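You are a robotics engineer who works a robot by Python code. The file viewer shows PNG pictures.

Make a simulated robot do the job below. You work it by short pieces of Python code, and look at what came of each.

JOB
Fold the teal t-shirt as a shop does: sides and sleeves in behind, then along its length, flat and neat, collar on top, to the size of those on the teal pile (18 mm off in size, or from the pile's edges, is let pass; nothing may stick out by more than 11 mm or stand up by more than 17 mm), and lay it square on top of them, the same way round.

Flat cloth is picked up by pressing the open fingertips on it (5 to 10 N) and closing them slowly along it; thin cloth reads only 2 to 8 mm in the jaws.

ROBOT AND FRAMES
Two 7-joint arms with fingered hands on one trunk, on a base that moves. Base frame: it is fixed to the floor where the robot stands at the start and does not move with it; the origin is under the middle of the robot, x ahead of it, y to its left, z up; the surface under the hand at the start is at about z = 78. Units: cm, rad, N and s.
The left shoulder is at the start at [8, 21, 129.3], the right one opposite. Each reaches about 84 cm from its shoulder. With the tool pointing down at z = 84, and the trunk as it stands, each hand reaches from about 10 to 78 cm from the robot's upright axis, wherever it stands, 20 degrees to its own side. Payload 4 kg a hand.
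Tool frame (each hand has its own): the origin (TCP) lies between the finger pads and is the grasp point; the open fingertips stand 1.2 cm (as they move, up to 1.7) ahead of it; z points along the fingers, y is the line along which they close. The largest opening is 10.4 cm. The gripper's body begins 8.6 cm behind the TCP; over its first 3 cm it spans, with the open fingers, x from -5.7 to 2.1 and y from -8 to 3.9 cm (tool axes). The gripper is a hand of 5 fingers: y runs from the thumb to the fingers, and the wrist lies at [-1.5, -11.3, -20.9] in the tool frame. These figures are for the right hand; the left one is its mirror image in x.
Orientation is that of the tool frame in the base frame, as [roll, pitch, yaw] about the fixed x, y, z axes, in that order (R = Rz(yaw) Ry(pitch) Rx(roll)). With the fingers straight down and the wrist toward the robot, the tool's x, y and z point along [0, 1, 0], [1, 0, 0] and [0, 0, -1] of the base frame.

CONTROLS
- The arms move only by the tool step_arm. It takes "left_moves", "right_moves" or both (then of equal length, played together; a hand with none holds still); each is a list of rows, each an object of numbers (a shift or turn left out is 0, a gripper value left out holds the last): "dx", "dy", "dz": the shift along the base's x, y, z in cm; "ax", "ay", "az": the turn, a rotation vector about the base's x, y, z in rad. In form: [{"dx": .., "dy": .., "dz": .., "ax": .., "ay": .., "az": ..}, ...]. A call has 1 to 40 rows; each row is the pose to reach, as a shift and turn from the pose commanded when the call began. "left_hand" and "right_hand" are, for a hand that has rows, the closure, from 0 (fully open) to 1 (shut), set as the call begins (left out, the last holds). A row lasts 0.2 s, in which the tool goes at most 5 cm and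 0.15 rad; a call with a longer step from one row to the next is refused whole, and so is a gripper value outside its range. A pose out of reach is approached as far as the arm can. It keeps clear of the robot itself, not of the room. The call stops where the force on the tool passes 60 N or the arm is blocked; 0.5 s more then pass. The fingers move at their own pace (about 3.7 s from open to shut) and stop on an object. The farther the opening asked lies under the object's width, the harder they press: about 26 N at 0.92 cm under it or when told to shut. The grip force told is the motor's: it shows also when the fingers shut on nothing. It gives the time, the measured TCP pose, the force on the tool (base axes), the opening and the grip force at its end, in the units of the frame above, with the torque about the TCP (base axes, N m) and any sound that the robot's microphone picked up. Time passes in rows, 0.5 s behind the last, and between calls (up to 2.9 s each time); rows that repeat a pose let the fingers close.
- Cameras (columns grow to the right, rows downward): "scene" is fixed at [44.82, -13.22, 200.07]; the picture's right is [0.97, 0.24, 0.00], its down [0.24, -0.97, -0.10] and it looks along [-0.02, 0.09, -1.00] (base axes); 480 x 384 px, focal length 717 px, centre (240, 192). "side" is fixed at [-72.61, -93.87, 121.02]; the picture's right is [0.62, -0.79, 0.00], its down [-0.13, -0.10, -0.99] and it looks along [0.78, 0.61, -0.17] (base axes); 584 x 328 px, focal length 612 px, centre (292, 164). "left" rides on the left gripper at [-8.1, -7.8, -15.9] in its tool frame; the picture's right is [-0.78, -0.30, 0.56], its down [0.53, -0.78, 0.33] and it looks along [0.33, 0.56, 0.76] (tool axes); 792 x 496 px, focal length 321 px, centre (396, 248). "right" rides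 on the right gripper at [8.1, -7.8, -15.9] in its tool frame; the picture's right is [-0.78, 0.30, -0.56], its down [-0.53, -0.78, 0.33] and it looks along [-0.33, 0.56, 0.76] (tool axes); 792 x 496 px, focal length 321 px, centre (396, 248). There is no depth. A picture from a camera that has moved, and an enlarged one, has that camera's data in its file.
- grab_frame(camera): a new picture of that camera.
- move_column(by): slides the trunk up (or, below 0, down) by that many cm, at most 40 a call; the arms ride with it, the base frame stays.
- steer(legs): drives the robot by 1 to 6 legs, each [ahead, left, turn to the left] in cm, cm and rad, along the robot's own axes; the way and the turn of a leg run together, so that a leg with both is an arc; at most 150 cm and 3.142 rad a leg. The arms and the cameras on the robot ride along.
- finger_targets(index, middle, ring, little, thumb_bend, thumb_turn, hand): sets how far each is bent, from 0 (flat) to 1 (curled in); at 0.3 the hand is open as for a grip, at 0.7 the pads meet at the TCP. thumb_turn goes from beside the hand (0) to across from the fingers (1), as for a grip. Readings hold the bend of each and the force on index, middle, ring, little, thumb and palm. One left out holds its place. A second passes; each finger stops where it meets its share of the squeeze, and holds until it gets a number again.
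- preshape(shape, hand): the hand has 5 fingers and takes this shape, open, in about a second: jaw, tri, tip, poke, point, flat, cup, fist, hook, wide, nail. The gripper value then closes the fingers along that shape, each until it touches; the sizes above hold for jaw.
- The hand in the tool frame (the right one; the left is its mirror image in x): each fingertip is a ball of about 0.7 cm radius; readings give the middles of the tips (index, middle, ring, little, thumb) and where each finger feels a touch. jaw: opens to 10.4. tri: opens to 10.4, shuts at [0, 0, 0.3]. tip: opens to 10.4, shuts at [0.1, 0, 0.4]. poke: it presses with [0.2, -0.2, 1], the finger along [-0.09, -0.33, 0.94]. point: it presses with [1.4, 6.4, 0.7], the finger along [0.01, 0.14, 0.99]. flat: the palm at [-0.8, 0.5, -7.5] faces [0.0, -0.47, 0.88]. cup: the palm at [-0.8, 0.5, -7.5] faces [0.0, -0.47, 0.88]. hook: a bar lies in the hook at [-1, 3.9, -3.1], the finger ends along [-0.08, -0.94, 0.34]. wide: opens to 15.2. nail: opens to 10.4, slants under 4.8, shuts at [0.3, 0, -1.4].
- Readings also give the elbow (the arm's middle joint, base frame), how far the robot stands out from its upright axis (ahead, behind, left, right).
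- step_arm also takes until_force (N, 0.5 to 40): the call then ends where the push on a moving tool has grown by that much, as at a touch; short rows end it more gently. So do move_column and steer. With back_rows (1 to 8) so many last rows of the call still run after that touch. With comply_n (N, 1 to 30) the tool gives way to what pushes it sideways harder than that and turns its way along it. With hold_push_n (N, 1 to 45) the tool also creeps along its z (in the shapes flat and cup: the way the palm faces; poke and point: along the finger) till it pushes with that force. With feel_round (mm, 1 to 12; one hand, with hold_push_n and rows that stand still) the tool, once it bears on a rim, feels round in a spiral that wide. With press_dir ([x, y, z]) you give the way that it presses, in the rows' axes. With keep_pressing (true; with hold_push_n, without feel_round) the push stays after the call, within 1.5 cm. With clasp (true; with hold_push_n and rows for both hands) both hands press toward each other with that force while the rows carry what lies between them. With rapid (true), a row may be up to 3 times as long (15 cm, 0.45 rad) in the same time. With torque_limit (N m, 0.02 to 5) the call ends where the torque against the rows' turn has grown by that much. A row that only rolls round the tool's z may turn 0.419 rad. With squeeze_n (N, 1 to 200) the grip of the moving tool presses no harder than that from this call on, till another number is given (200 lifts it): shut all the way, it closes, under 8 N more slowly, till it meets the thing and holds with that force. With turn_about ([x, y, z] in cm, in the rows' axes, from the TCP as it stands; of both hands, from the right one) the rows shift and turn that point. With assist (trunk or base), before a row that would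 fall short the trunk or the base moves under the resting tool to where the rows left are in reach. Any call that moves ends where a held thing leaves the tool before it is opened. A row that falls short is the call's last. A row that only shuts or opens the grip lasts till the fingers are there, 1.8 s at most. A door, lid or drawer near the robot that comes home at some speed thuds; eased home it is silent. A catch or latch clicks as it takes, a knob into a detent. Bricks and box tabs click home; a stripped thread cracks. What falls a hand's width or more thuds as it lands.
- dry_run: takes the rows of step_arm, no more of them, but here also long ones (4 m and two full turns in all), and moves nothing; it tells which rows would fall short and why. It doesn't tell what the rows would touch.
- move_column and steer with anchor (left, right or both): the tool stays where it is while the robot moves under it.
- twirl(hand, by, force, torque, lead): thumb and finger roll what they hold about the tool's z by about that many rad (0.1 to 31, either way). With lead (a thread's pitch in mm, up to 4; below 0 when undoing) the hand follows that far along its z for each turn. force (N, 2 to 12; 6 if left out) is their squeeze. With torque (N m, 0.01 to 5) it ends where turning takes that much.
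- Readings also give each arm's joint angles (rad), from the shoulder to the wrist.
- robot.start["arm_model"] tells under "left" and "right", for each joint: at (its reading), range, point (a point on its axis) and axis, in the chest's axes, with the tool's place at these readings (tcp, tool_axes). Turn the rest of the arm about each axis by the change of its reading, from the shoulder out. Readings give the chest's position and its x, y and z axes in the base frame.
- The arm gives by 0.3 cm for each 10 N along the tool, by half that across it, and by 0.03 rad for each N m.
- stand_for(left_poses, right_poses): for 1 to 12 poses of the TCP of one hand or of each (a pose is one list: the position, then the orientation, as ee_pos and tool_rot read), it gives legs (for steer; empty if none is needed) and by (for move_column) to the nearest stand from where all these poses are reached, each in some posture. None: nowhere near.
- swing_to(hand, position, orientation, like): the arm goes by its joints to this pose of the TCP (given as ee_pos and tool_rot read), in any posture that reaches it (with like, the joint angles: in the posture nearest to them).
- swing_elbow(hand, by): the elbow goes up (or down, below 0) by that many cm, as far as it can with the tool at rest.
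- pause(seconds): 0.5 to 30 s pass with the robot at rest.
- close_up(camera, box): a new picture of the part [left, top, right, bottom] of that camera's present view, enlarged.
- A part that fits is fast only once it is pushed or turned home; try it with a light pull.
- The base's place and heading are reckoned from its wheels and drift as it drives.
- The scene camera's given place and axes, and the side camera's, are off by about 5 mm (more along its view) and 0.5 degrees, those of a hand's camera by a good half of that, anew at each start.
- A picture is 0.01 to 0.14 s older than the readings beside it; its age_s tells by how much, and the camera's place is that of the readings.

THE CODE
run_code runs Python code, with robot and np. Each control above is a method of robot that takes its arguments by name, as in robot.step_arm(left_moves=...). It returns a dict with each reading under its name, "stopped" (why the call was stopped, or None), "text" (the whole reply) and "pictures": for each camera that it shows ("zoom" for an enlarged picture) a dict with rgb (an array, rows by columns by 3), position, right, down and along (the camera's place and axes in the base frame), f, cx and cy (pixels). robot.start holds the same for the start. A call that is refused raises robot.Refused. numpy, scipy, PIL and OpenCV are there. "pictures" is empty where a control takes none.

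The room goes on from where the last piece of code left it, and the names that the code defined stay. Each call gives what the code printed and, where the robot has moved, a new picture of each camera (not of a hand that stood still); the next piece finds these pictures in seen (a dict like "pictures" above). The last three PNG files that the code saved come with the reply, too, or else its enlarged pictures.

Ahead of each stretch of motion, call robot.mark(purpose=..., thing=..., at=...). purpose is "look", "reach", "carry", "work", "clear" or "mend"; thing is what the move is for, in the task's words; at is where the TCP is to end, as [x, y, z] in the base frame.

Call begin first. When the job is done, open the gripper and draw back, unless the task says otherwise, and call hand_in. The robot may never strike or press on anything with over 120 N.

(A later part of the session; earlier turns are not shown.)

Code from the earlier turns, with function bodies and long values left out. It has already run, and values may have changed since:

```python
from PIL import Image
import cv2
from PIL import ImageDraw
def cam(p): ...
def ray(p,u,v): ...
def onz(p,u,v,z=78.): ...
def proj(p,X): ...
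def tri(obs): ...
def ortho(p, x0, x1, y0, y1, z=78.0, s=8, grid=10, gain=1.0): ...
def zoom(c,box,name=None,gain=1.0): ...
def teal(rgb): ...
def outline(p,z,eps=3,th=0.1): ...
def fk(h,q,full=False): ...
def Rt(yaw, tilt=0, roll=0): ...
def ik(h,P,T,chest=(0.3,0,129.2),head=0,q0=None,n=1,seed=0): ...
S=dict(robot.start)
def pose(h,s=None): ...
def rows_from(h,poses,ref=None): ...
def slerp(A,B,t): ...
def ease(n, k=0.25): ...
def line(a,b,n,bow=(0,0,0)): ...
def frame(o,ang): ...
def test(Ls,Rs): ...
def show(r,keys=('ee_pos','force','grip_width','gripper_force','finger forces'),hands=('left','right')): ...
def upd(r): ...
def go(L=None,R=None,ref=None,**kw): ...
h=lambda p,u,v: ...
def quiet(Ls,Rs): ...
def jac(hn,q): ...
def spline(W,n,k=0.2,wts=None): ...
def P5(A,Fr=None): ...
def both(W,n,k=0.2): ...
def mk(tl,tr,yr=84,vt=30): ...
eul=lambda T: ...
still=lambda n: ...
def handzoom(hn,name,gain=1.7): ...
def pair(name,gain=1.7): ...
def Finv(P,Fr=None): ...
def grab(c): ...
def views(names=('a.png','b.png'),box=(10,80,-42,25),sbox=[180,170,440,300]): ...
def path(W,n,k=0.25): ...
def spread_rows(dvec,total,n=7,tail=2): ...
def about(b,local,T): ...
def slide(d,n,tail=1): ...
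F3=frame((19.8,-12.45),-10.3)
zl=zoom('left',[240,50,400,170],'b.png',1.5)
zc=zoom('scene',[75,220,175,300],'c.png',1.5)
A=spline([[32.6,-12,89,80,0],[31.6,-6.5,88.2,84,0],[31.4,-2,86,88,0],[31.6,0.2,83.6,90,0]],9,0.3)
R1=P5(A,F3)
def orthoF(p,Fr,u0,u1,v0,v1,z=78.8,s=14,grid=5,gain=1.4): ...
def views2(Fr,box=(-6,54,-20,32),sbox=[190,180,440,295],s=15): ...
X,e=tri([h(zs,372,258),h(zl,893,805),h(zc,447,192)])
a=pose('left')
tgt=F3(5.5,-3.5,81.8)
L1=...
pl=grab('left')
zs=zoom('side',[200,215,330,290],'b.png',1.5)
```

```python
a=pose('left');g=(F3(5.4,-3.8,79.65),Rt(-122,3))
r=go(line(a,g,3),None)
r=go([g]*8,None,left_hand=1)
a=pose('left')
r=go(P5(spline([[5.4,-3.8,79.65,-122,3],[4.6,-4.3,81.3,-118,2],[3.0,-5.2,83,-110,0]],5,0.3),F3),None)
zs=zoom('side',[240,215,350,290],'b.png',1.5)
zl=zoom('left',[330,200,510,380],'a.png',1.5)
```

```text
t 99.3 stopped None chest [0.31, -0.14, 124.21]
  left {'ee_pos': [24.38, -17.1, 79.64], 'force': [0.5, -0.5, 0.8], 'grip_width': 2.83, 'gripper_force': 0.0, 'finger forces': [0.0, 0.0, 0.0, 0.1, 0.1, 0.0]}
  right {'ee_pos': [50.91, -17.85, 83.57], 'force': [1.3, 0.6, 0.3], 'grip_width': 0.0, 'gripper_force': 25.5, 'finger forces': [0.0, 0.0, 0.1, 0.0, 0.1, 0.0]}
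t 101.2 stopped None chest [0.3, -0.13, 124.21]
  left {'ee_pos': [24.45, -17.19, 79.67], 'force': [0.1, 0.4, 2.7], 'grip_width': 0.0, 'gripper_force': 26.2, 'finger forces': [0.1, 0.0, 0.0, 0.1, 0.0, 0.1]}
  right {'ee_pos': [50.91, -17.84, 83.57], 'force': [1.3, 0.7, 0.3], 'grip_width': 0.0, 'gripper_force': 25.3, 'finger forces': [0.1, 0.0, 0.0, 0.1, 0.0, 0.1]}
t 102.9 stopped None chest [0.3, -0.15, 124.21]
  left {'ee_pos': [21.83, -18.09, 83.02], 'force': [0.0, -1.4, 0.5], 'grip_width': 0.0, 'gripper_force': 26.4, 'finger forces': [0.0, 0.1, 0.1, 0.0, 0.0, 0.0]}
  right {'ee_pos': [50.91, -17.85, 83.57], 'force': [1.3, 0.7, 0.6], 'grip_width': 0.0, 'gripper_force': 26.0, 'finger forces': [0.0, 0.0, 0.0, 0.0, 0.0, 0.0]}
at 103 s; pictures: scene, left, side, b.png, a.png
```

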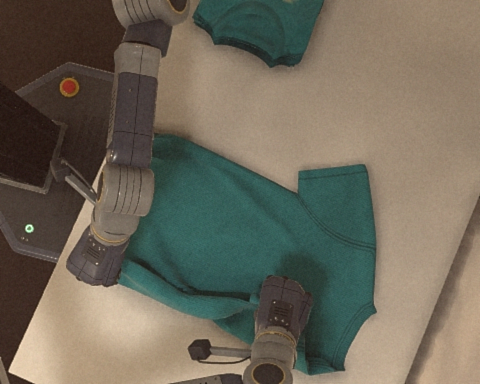

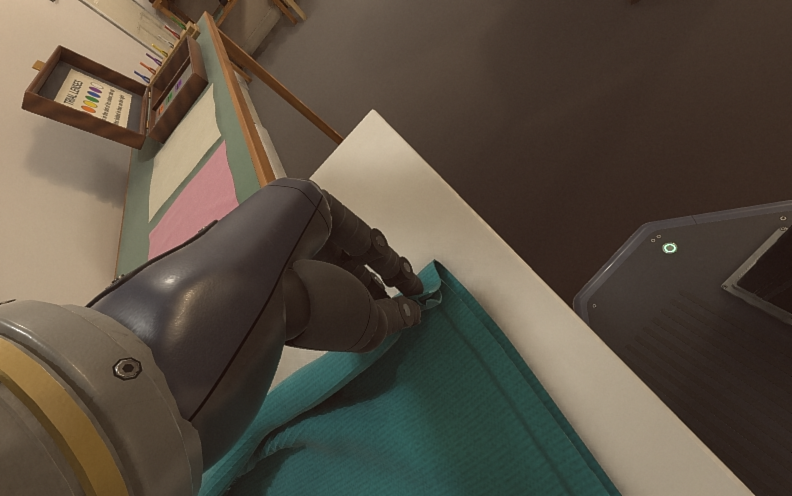

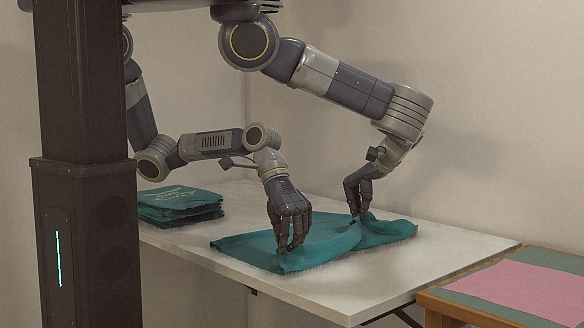

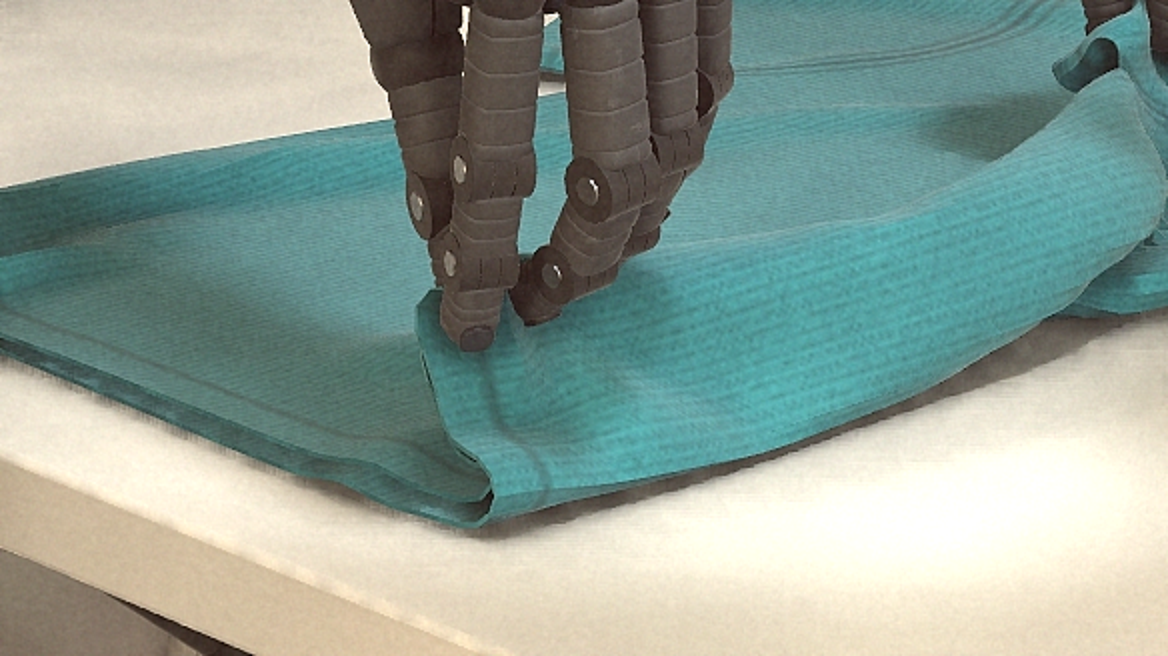

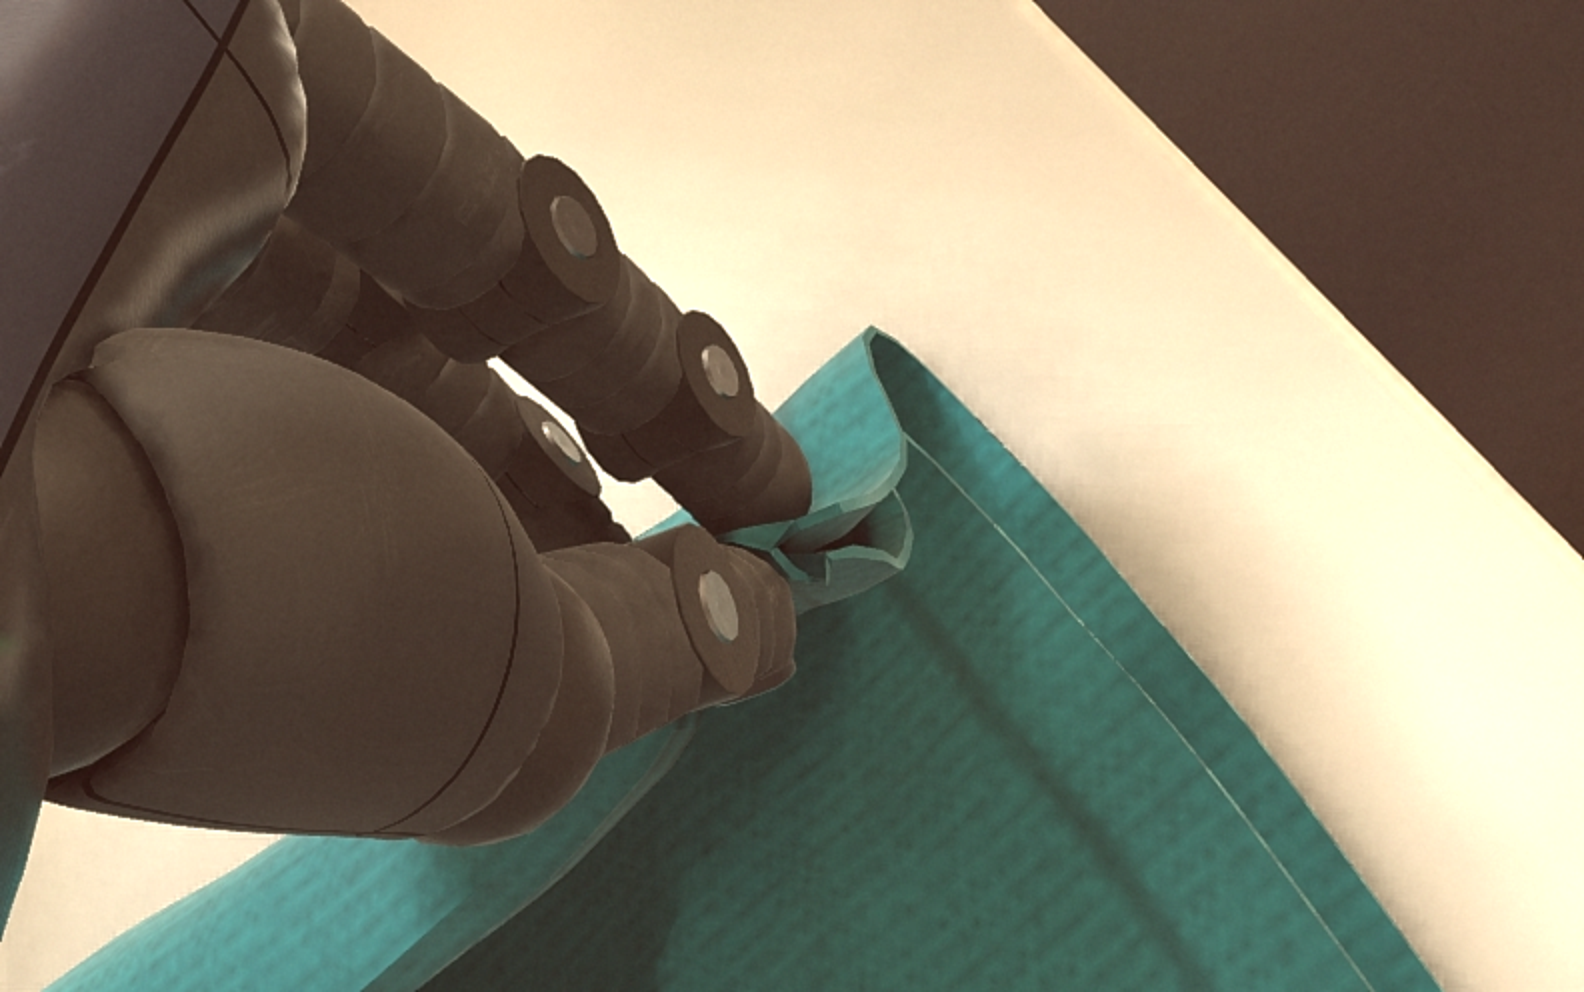

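```python
def arc(th,rl,rr,ul,ur,v0,sg,yl,yr,z0=78.6):
    t=np.radians(th)
    return [ul,v0+sg*rl*np.cos(t),z0+rl*np.sin(t),yl,0, ur,v0+sg*rr*np.cos(t),z0+rr*np.sin(t),yr,0]
def both2(W,n,Fr,k=0.25):
    W=np.array(W,float);w=np.maximum(np.linalg.norm(np.diff(W[:,:3],axis=0),axis=1),np.linalg.norm(np.diff(W[:,5:8],axis=0),axis=1))
    A=spline(W,n,k,w);return P5(A[:,:5],Fr),P5(A[:,5:],Fr)
W=[[3.0,-5.2,83,-110,0, 31.6,0.2,83.6,90,0]]+[arc(t,6.7,11.3,u,31.7,-10,1,-101,y) for t,u,y in ((55,1.8,85),(90,1.5,80),(125,1.4,80))]+[arc(155,7.0,11.6,1.4,31.7,-10,1,-101,80)]
L1,R1=both2(W,12,F3);q=quiet(L1,R1);print(q)
if q.startswith('every'):
    robot.mark(purpose='mend',thing='teal t-shirt: open the first side to pull it flat',at=R1[-1][0].tolist())
    r=go(L1,R1);p=views2(F3,box=(-6,54,-26,32),sbox=[190,180,470,300],s=14)
```

```text
every row is in reach
t 105.9 stopped None chest [0.26, -0.24, 124.26]
  left {'ee_pos': [18.21, -28.75, 81.52], 'force': [0.2, -0.4, -0.6], 'grip_width': 0.0, 'gripper_force': 25.6, 'finger forces': [0.0, 0.1, 0.0, 0.1, 0.1, 0.0]}
  right {'ee_pos': [47.34, -38.3, 83.5], 'force': [0.6, 0.6, 0.9], 'grip_width': 0.0, 'gripper_force': 26.0, 'finger forces': [0.0, 0.0, 0.0, 0.0, 0.0, 0.1]}
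at 106 s; pictures: scene, right, left, side, a.png, b.png
```

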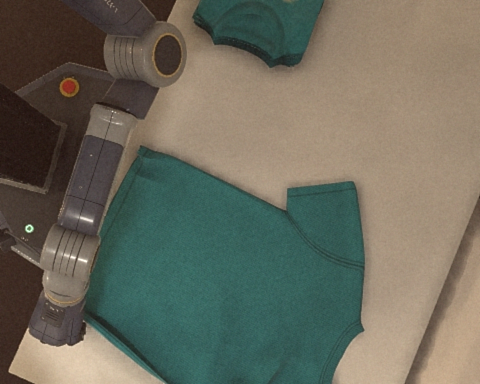

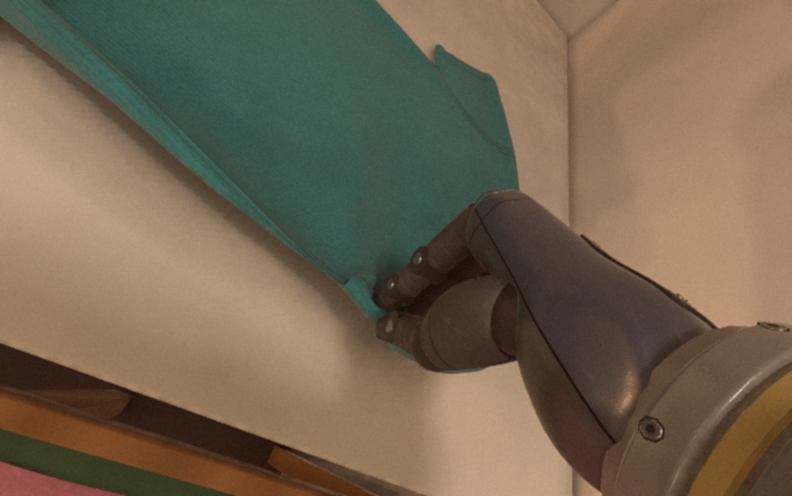

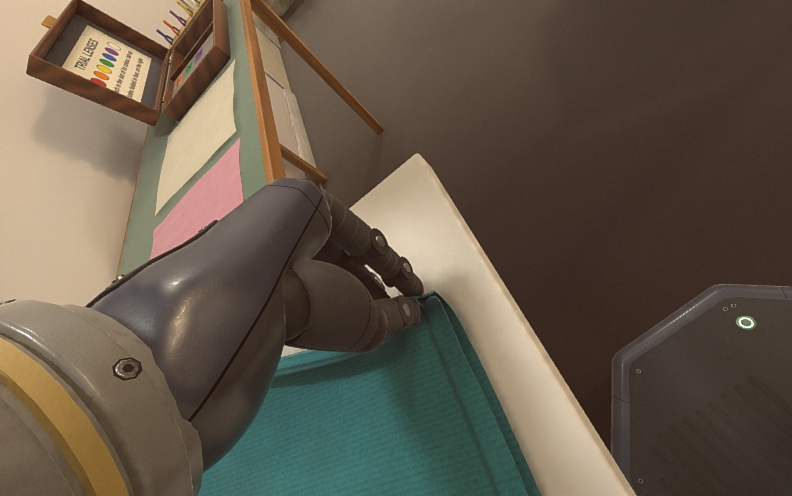

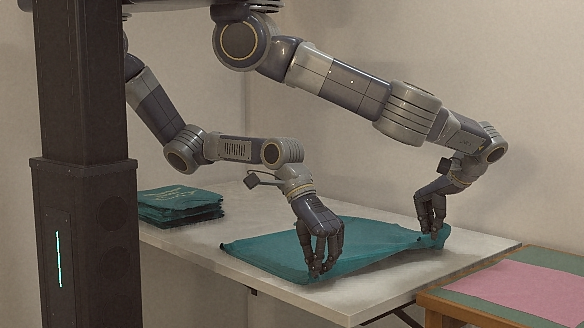

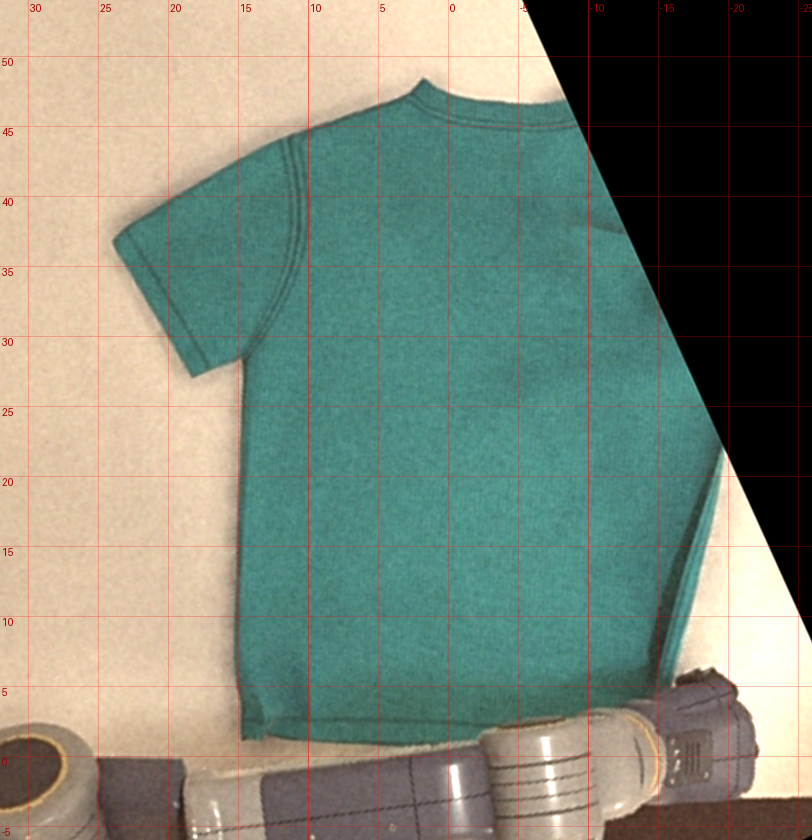

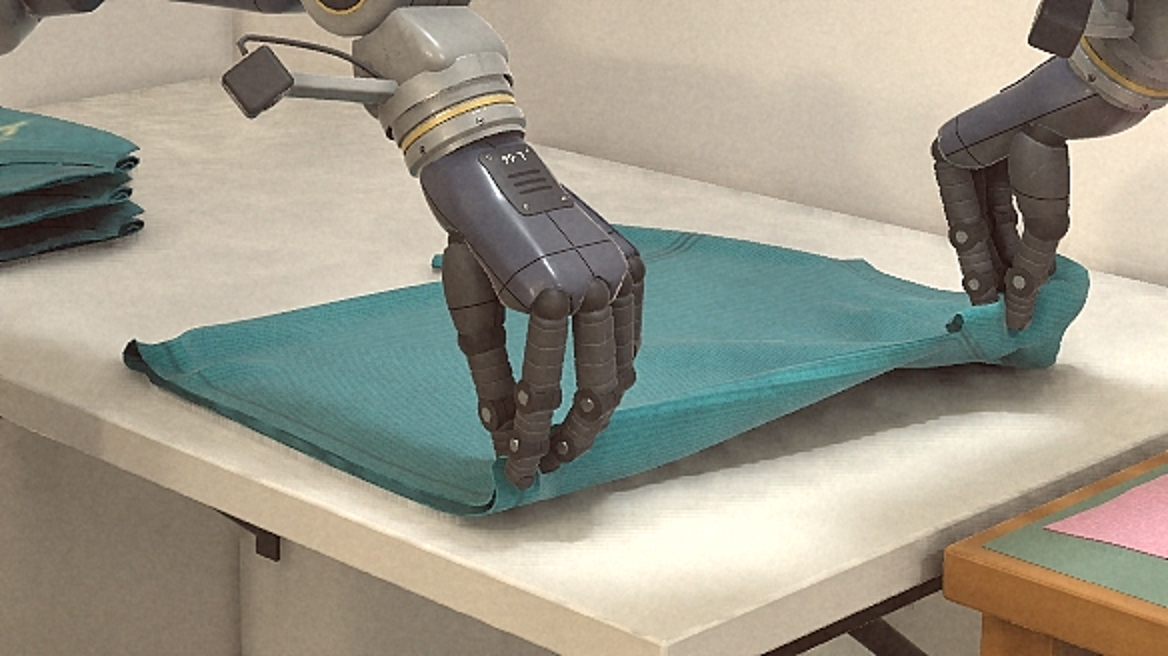

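```python
o=F3(0,-3.2,0);F4=frame(o[:2],-11.1)
l=Finv(S['left_ee_pos'],F4);rr=Finv(S['right_ee_pos'],F4);print(l,rr)
W=[[*l,-101,0,*rr,80,0],arc(115,5.6,8.3,1.8,32.0,-10,1,-101,80),arc(80,6.0,8.4,1.9,32.1,-10,1,-101,80),arc(50,6.4,8.6,2.0,32.2,-10,1,-101,80),[2.0,-3.9,81.7,-101,0, 32.2,-1.8,82.3,80,0]]
L1,R1=both2(W,11,F4);q=quiet(L1,R1);print(q)
if q.startswith('every'):
    robot.mark(purpose='work',thing='teal t-shirt: fold the first side and sleeve onto the back',at=R1[-1][0].tolist())
    r=go(L1,R1);p=views2(F4,box=(-6,54,-22,32),sbox=[200,180,470,300],s=15)
    orthoF(grab('right'),F4,10,54,-22,10,z=79,s=20).save('c.png')
```

```text
[  1.53 -13.1   81.52] [ 31.96 -16.86  83.5 ]
every row is in reach
t 108.6 stopped None chest [0.27, -0.16, 124.26]
  left {'ee_pos': [20.42, -19.85, 81.69], 'force': [0.3, -1.8, 0.8], 'grip_width': 0.0, 'gripper_force': 25.7, 'finger forces': [0.0, 0.0, 0.0, 0.0, 0.0, 0.1]}
  right {'ee_pos': [50.46, -23.53, 82.26], 'force': [0.7, 1.2, 0.8], 'grip_width': 0.0, 'gripper_force': 26.2, 'finger forces': [0.0, 0.0, 0.0, 0.1, 0.0, 0.1]}
at 109 s; pictures: scene, right, left, side, a.png, b.png, c.png
```

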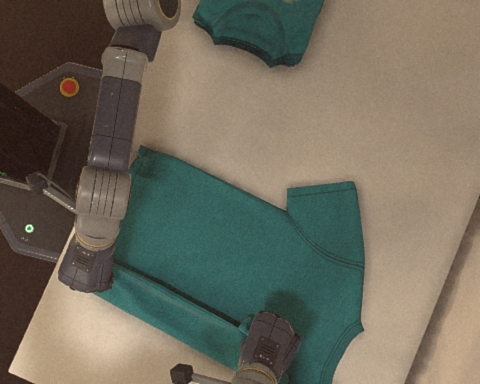

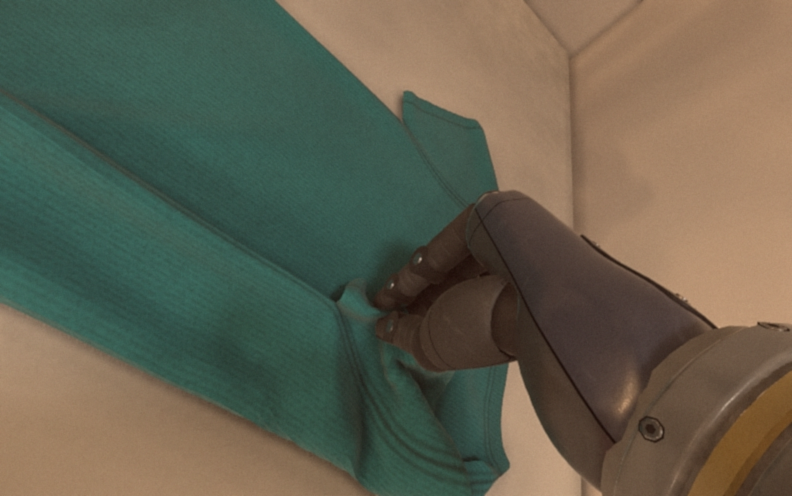

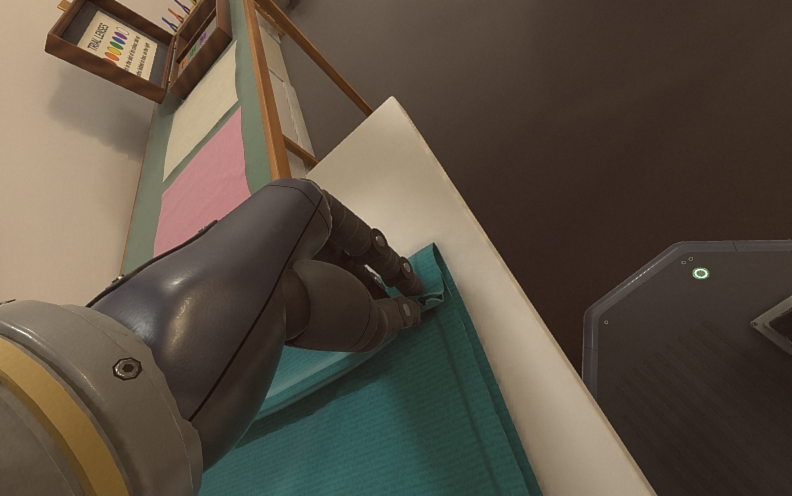

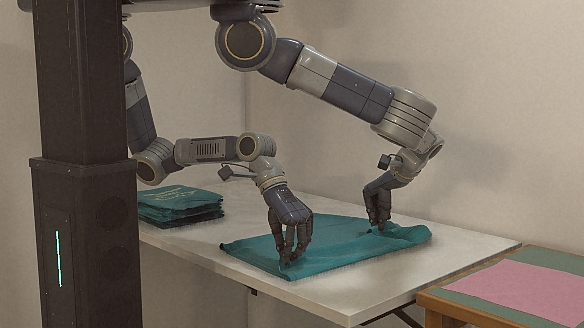

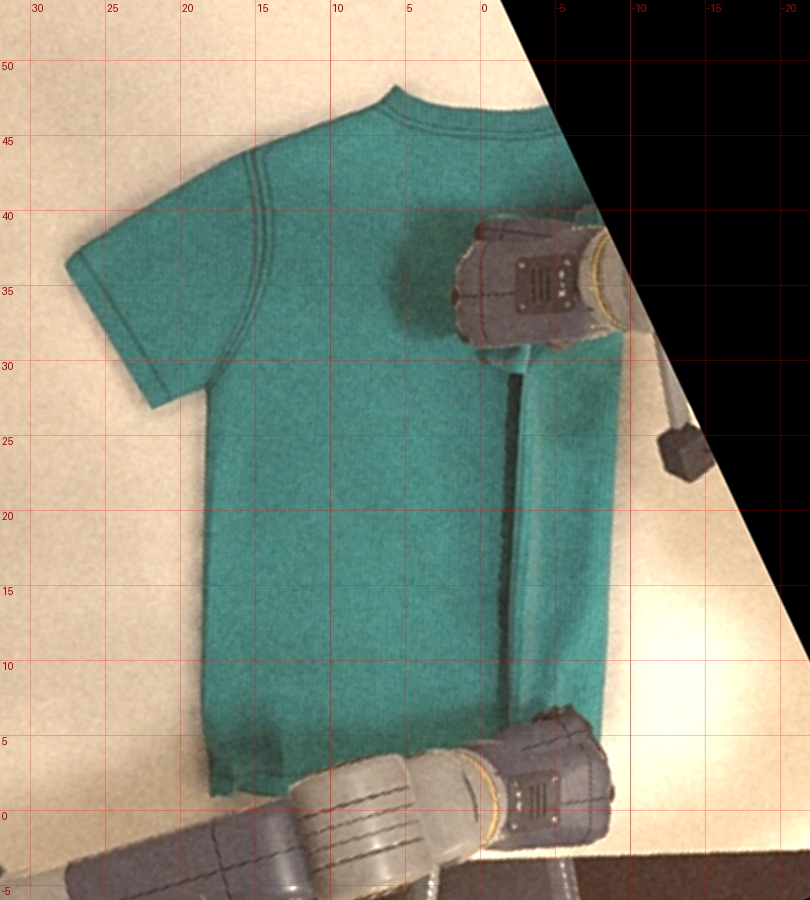

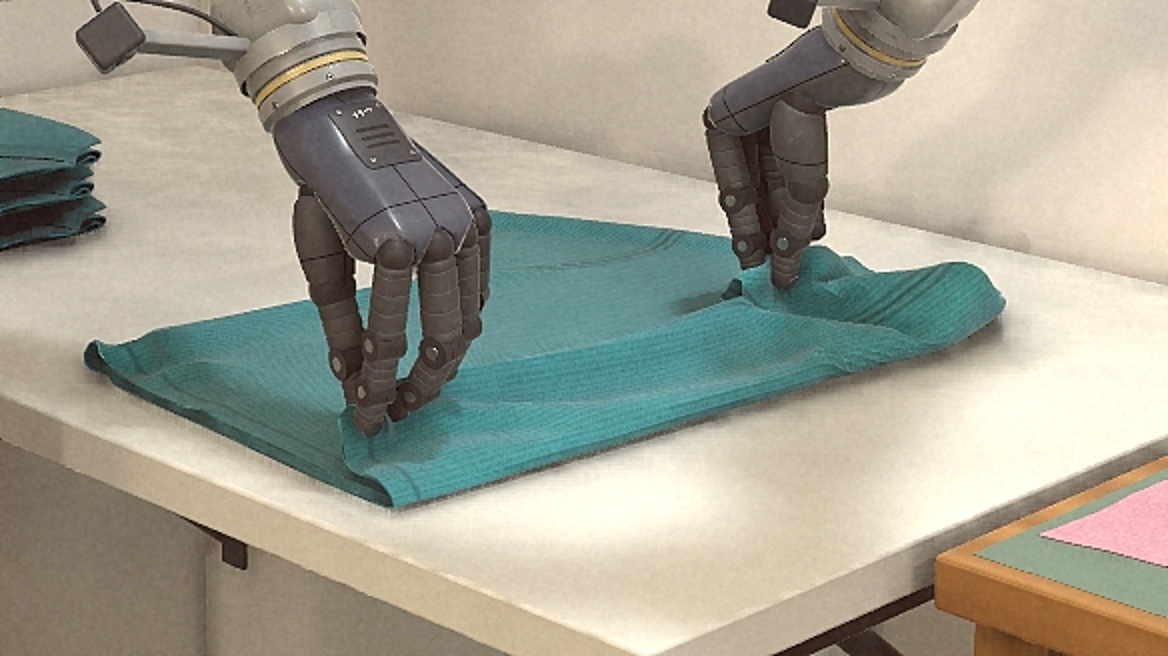

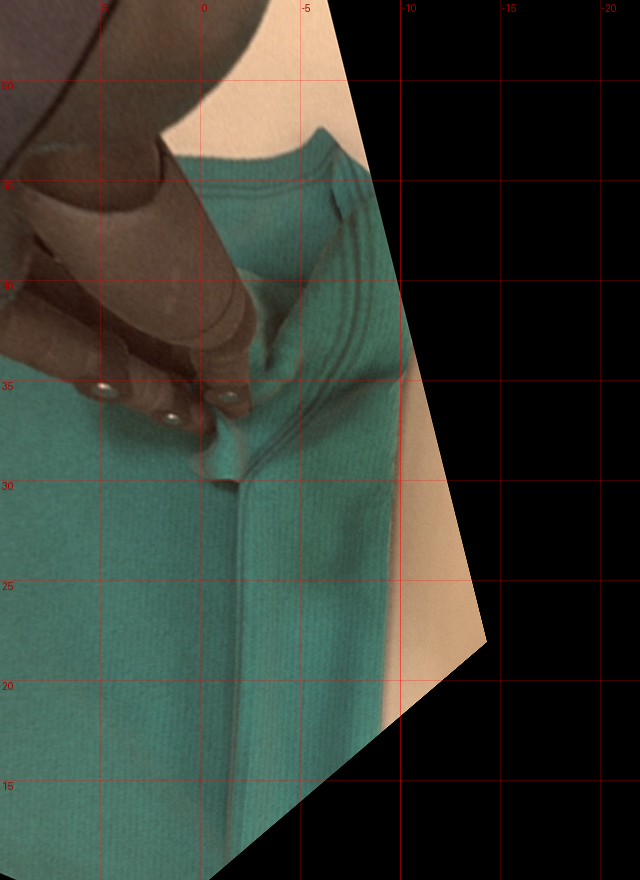

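```python
W=[[2.0,-3.9,81.7,-101,0, 32.2,-1.8,82.3,80,0],[1.9,-6.0,82.7,-101,0,32.2,-2.3,82.6,80,0],[1.8,-7.0,82.3,-101,0,32.2,-2.3,82.4,80,0]]
L1,R1=both2(W,5,F4,0.3)
r=go(L1,R1);p=views2(F4,box=(-6,54,-22,32),sbox=[240,200,440,295],s=15)
orthoF(grab('left'),F4,-5,20,-14,20,z=78.8,s=24,grid=2).save('c.png')
```

```text
t 110.2 stopped None chest [0.28, -0.18, 124.26]
  left {'ee_pos': [19.71, -22.77, 82.32], 'force': [-0.1, -1.4, 0.5], 'grip_width': 0.0, 'gripper_force': 25.7, 'finger forces': [0.0, 0.0, 0.0, 0.0, 0.0, 0.0]}
  right {'ee_pos': [50.37, -24.13, 82.45], 'force': [1.0, 1.1, 0.1], 'grip_width': 0.0, 'gripper_force': 26.4, 'finger forces': [0.0, 0.0, 0.0, 0.0, 0.0, 0.0]}
at 110 s; pictures: scene, right, left, side, a.png, b.png, c.png
```

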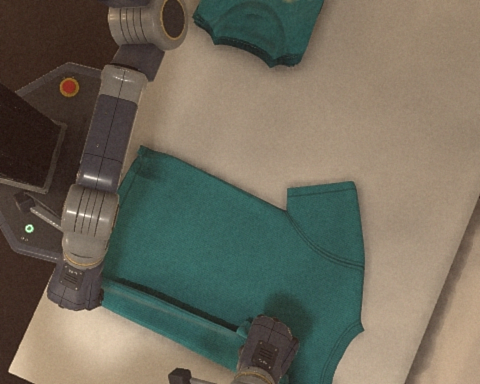

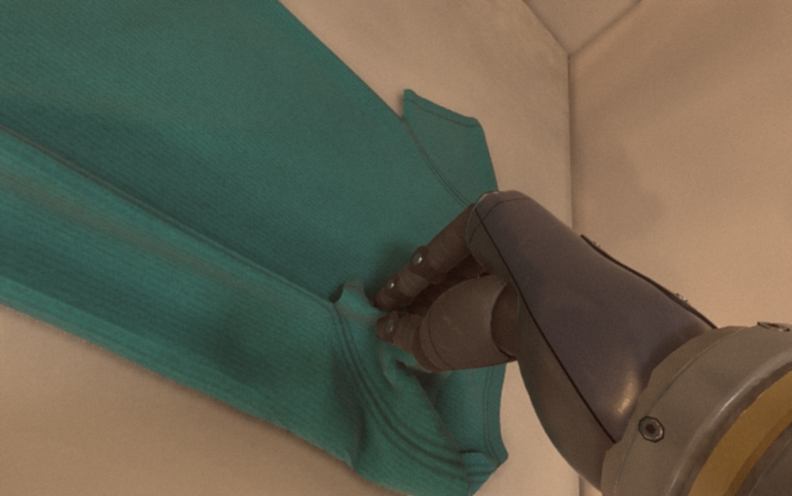

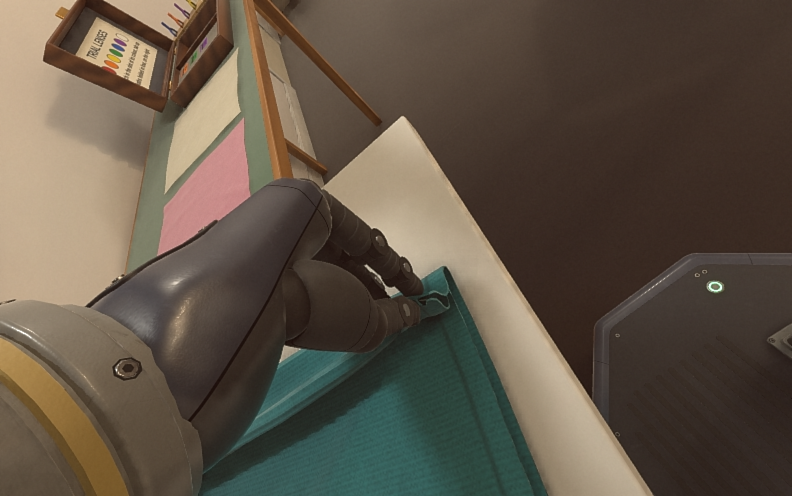

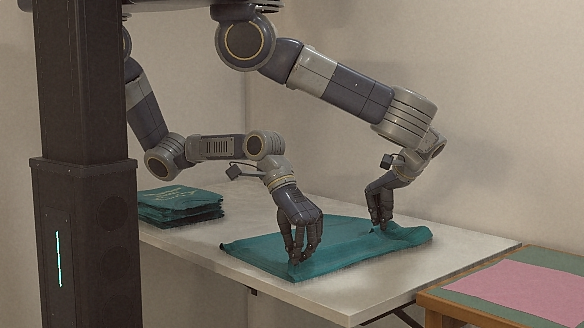

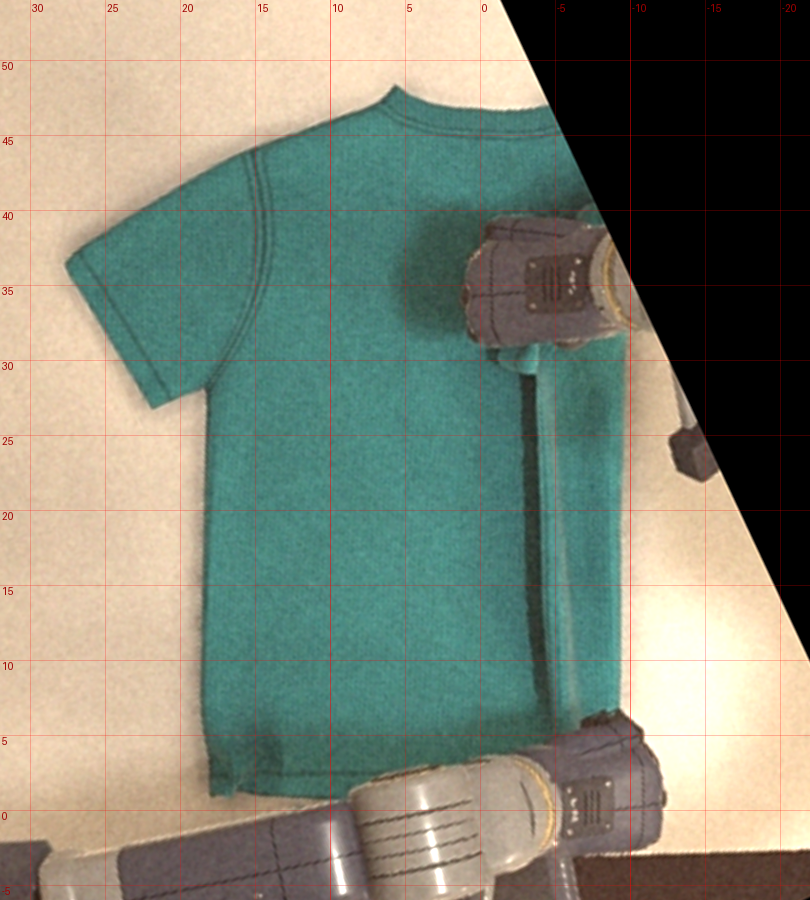

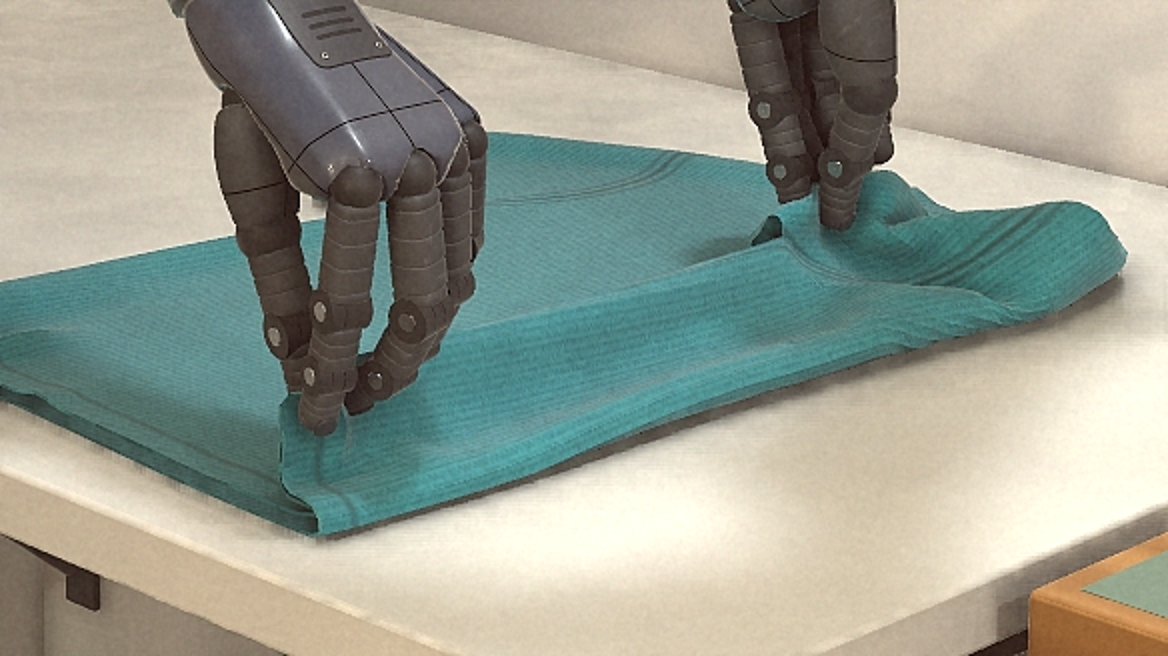

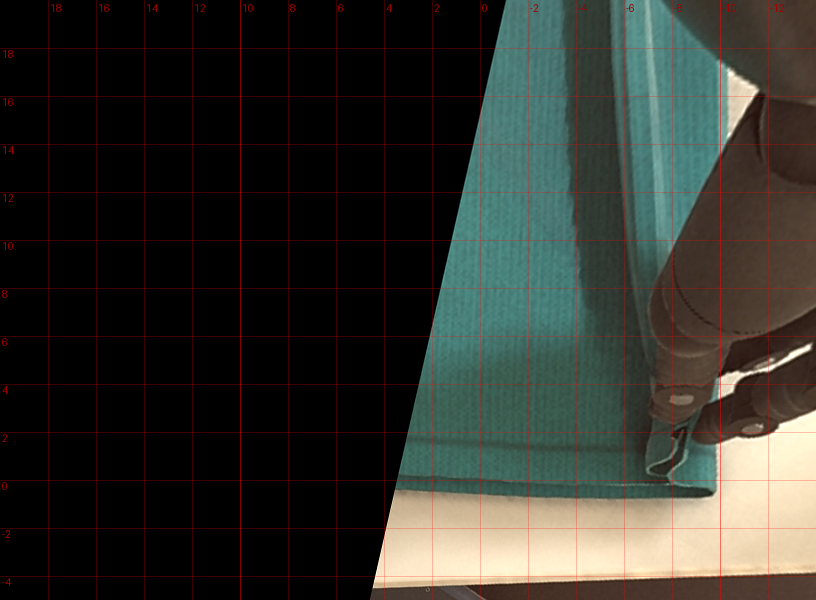

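```python
W=[[1.8,-7.0,82.3,-101,0,32.2,-2.3,82.4,80,0],[1.8,-5.3,82.3,-101,0,32.2,-1.0,82.7,80,0],[1.8,-3.0,83.5,-101,0,32.2,1.5,84.5,80,0],[2,0,86,-101,0,32.5,5,87,80,0]]
A=np.array(W);L1,R1=both2(W[:2],5,F4,0.2);L2,R2=both2(W[1:],6,F4,0.25)
robot.mark(purpose='clear',thing='teal t-shirt: let the first side drop',at=R2[-1][0].tolist())
r=go(L1+L2,R1+R2,left_hand=0.68,right_hand=0.62);p=views2(F4,box=(-6,54,-22,32),sbox=[240,200,440,295],s=15)
orthoF(grab('right'),F4,10,54,-22,14,z=79,s=20).save('c.png')
```

```text
t 112.9 stopped None chest [0.28, -0.13, 124.22]
  left {'ee_pos': [21.14, -15.98, 85.99], 'force': [0.7, -1.6, 0.1], 'grip_width': 3.31, 'gripper_force': 0.2, 'finger forces': [0.0, 0.0, 0.0, 0.1, 0.1, 0.0]}
  right {'ee_pos': [52.13, -16.98, 86.98], 'force': [1.0, 0.1, -0.9], 'grip_width': 3.96, 'gripper_force': 0.1, 'finger forces': [0.0, 0.0, 0.0, 0.0, 0.1, 0.0]}
at 113 s; pictures: scene, right, left, side, a.png, b.png, c.png
```

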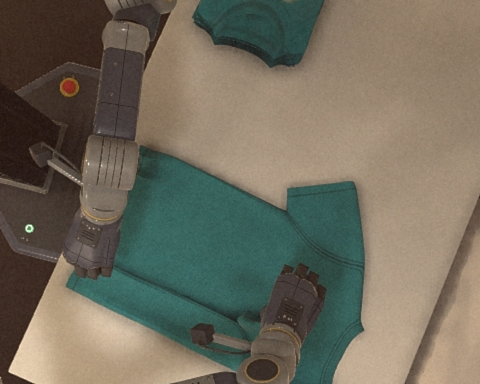

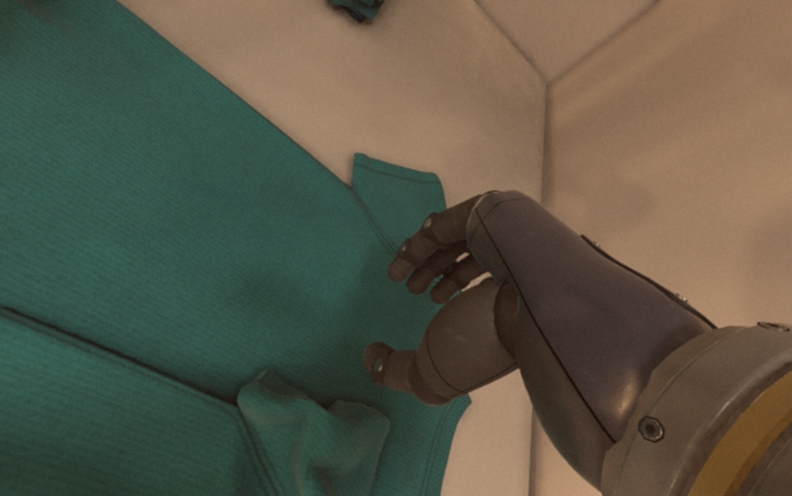

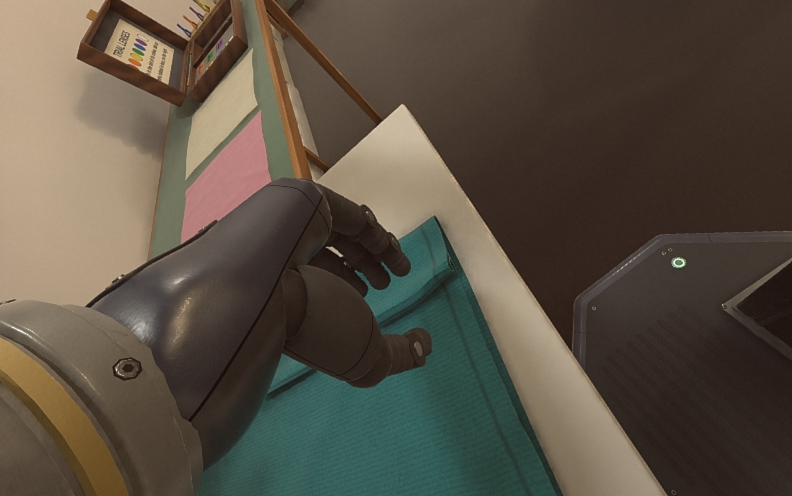

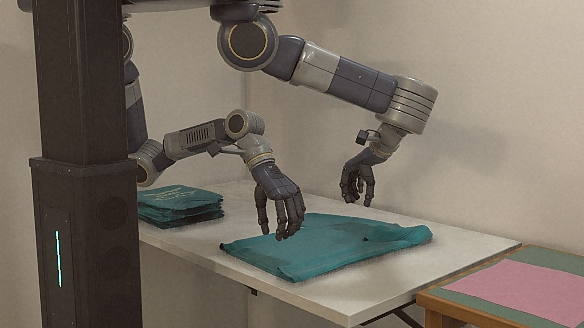

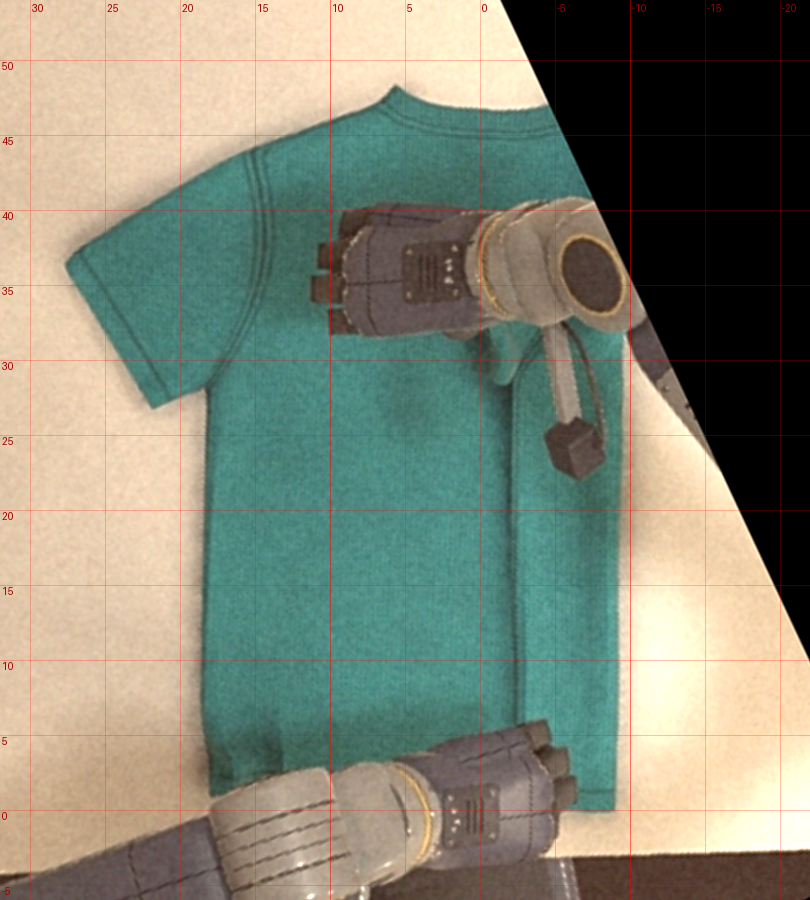

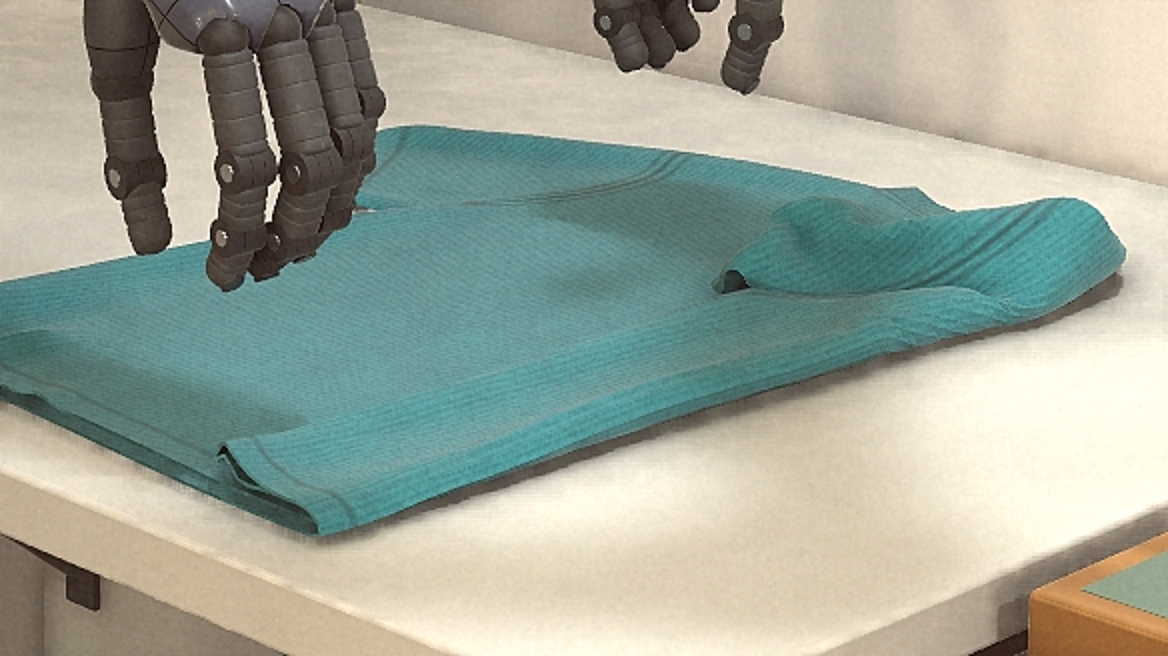

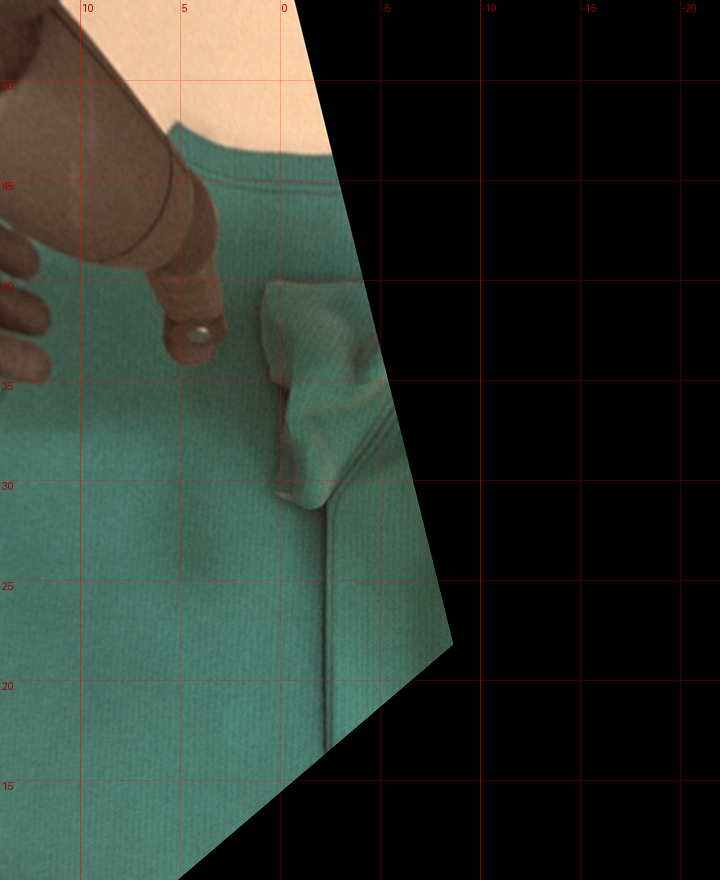

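```python
zr=zoom('right',[215,350,425,496],'a.png',1.8)
zs=zoom('side',[355,212,440,260],'b.png',1.5)
```

```text
at 113 s; pictures: a.png, b.png
```

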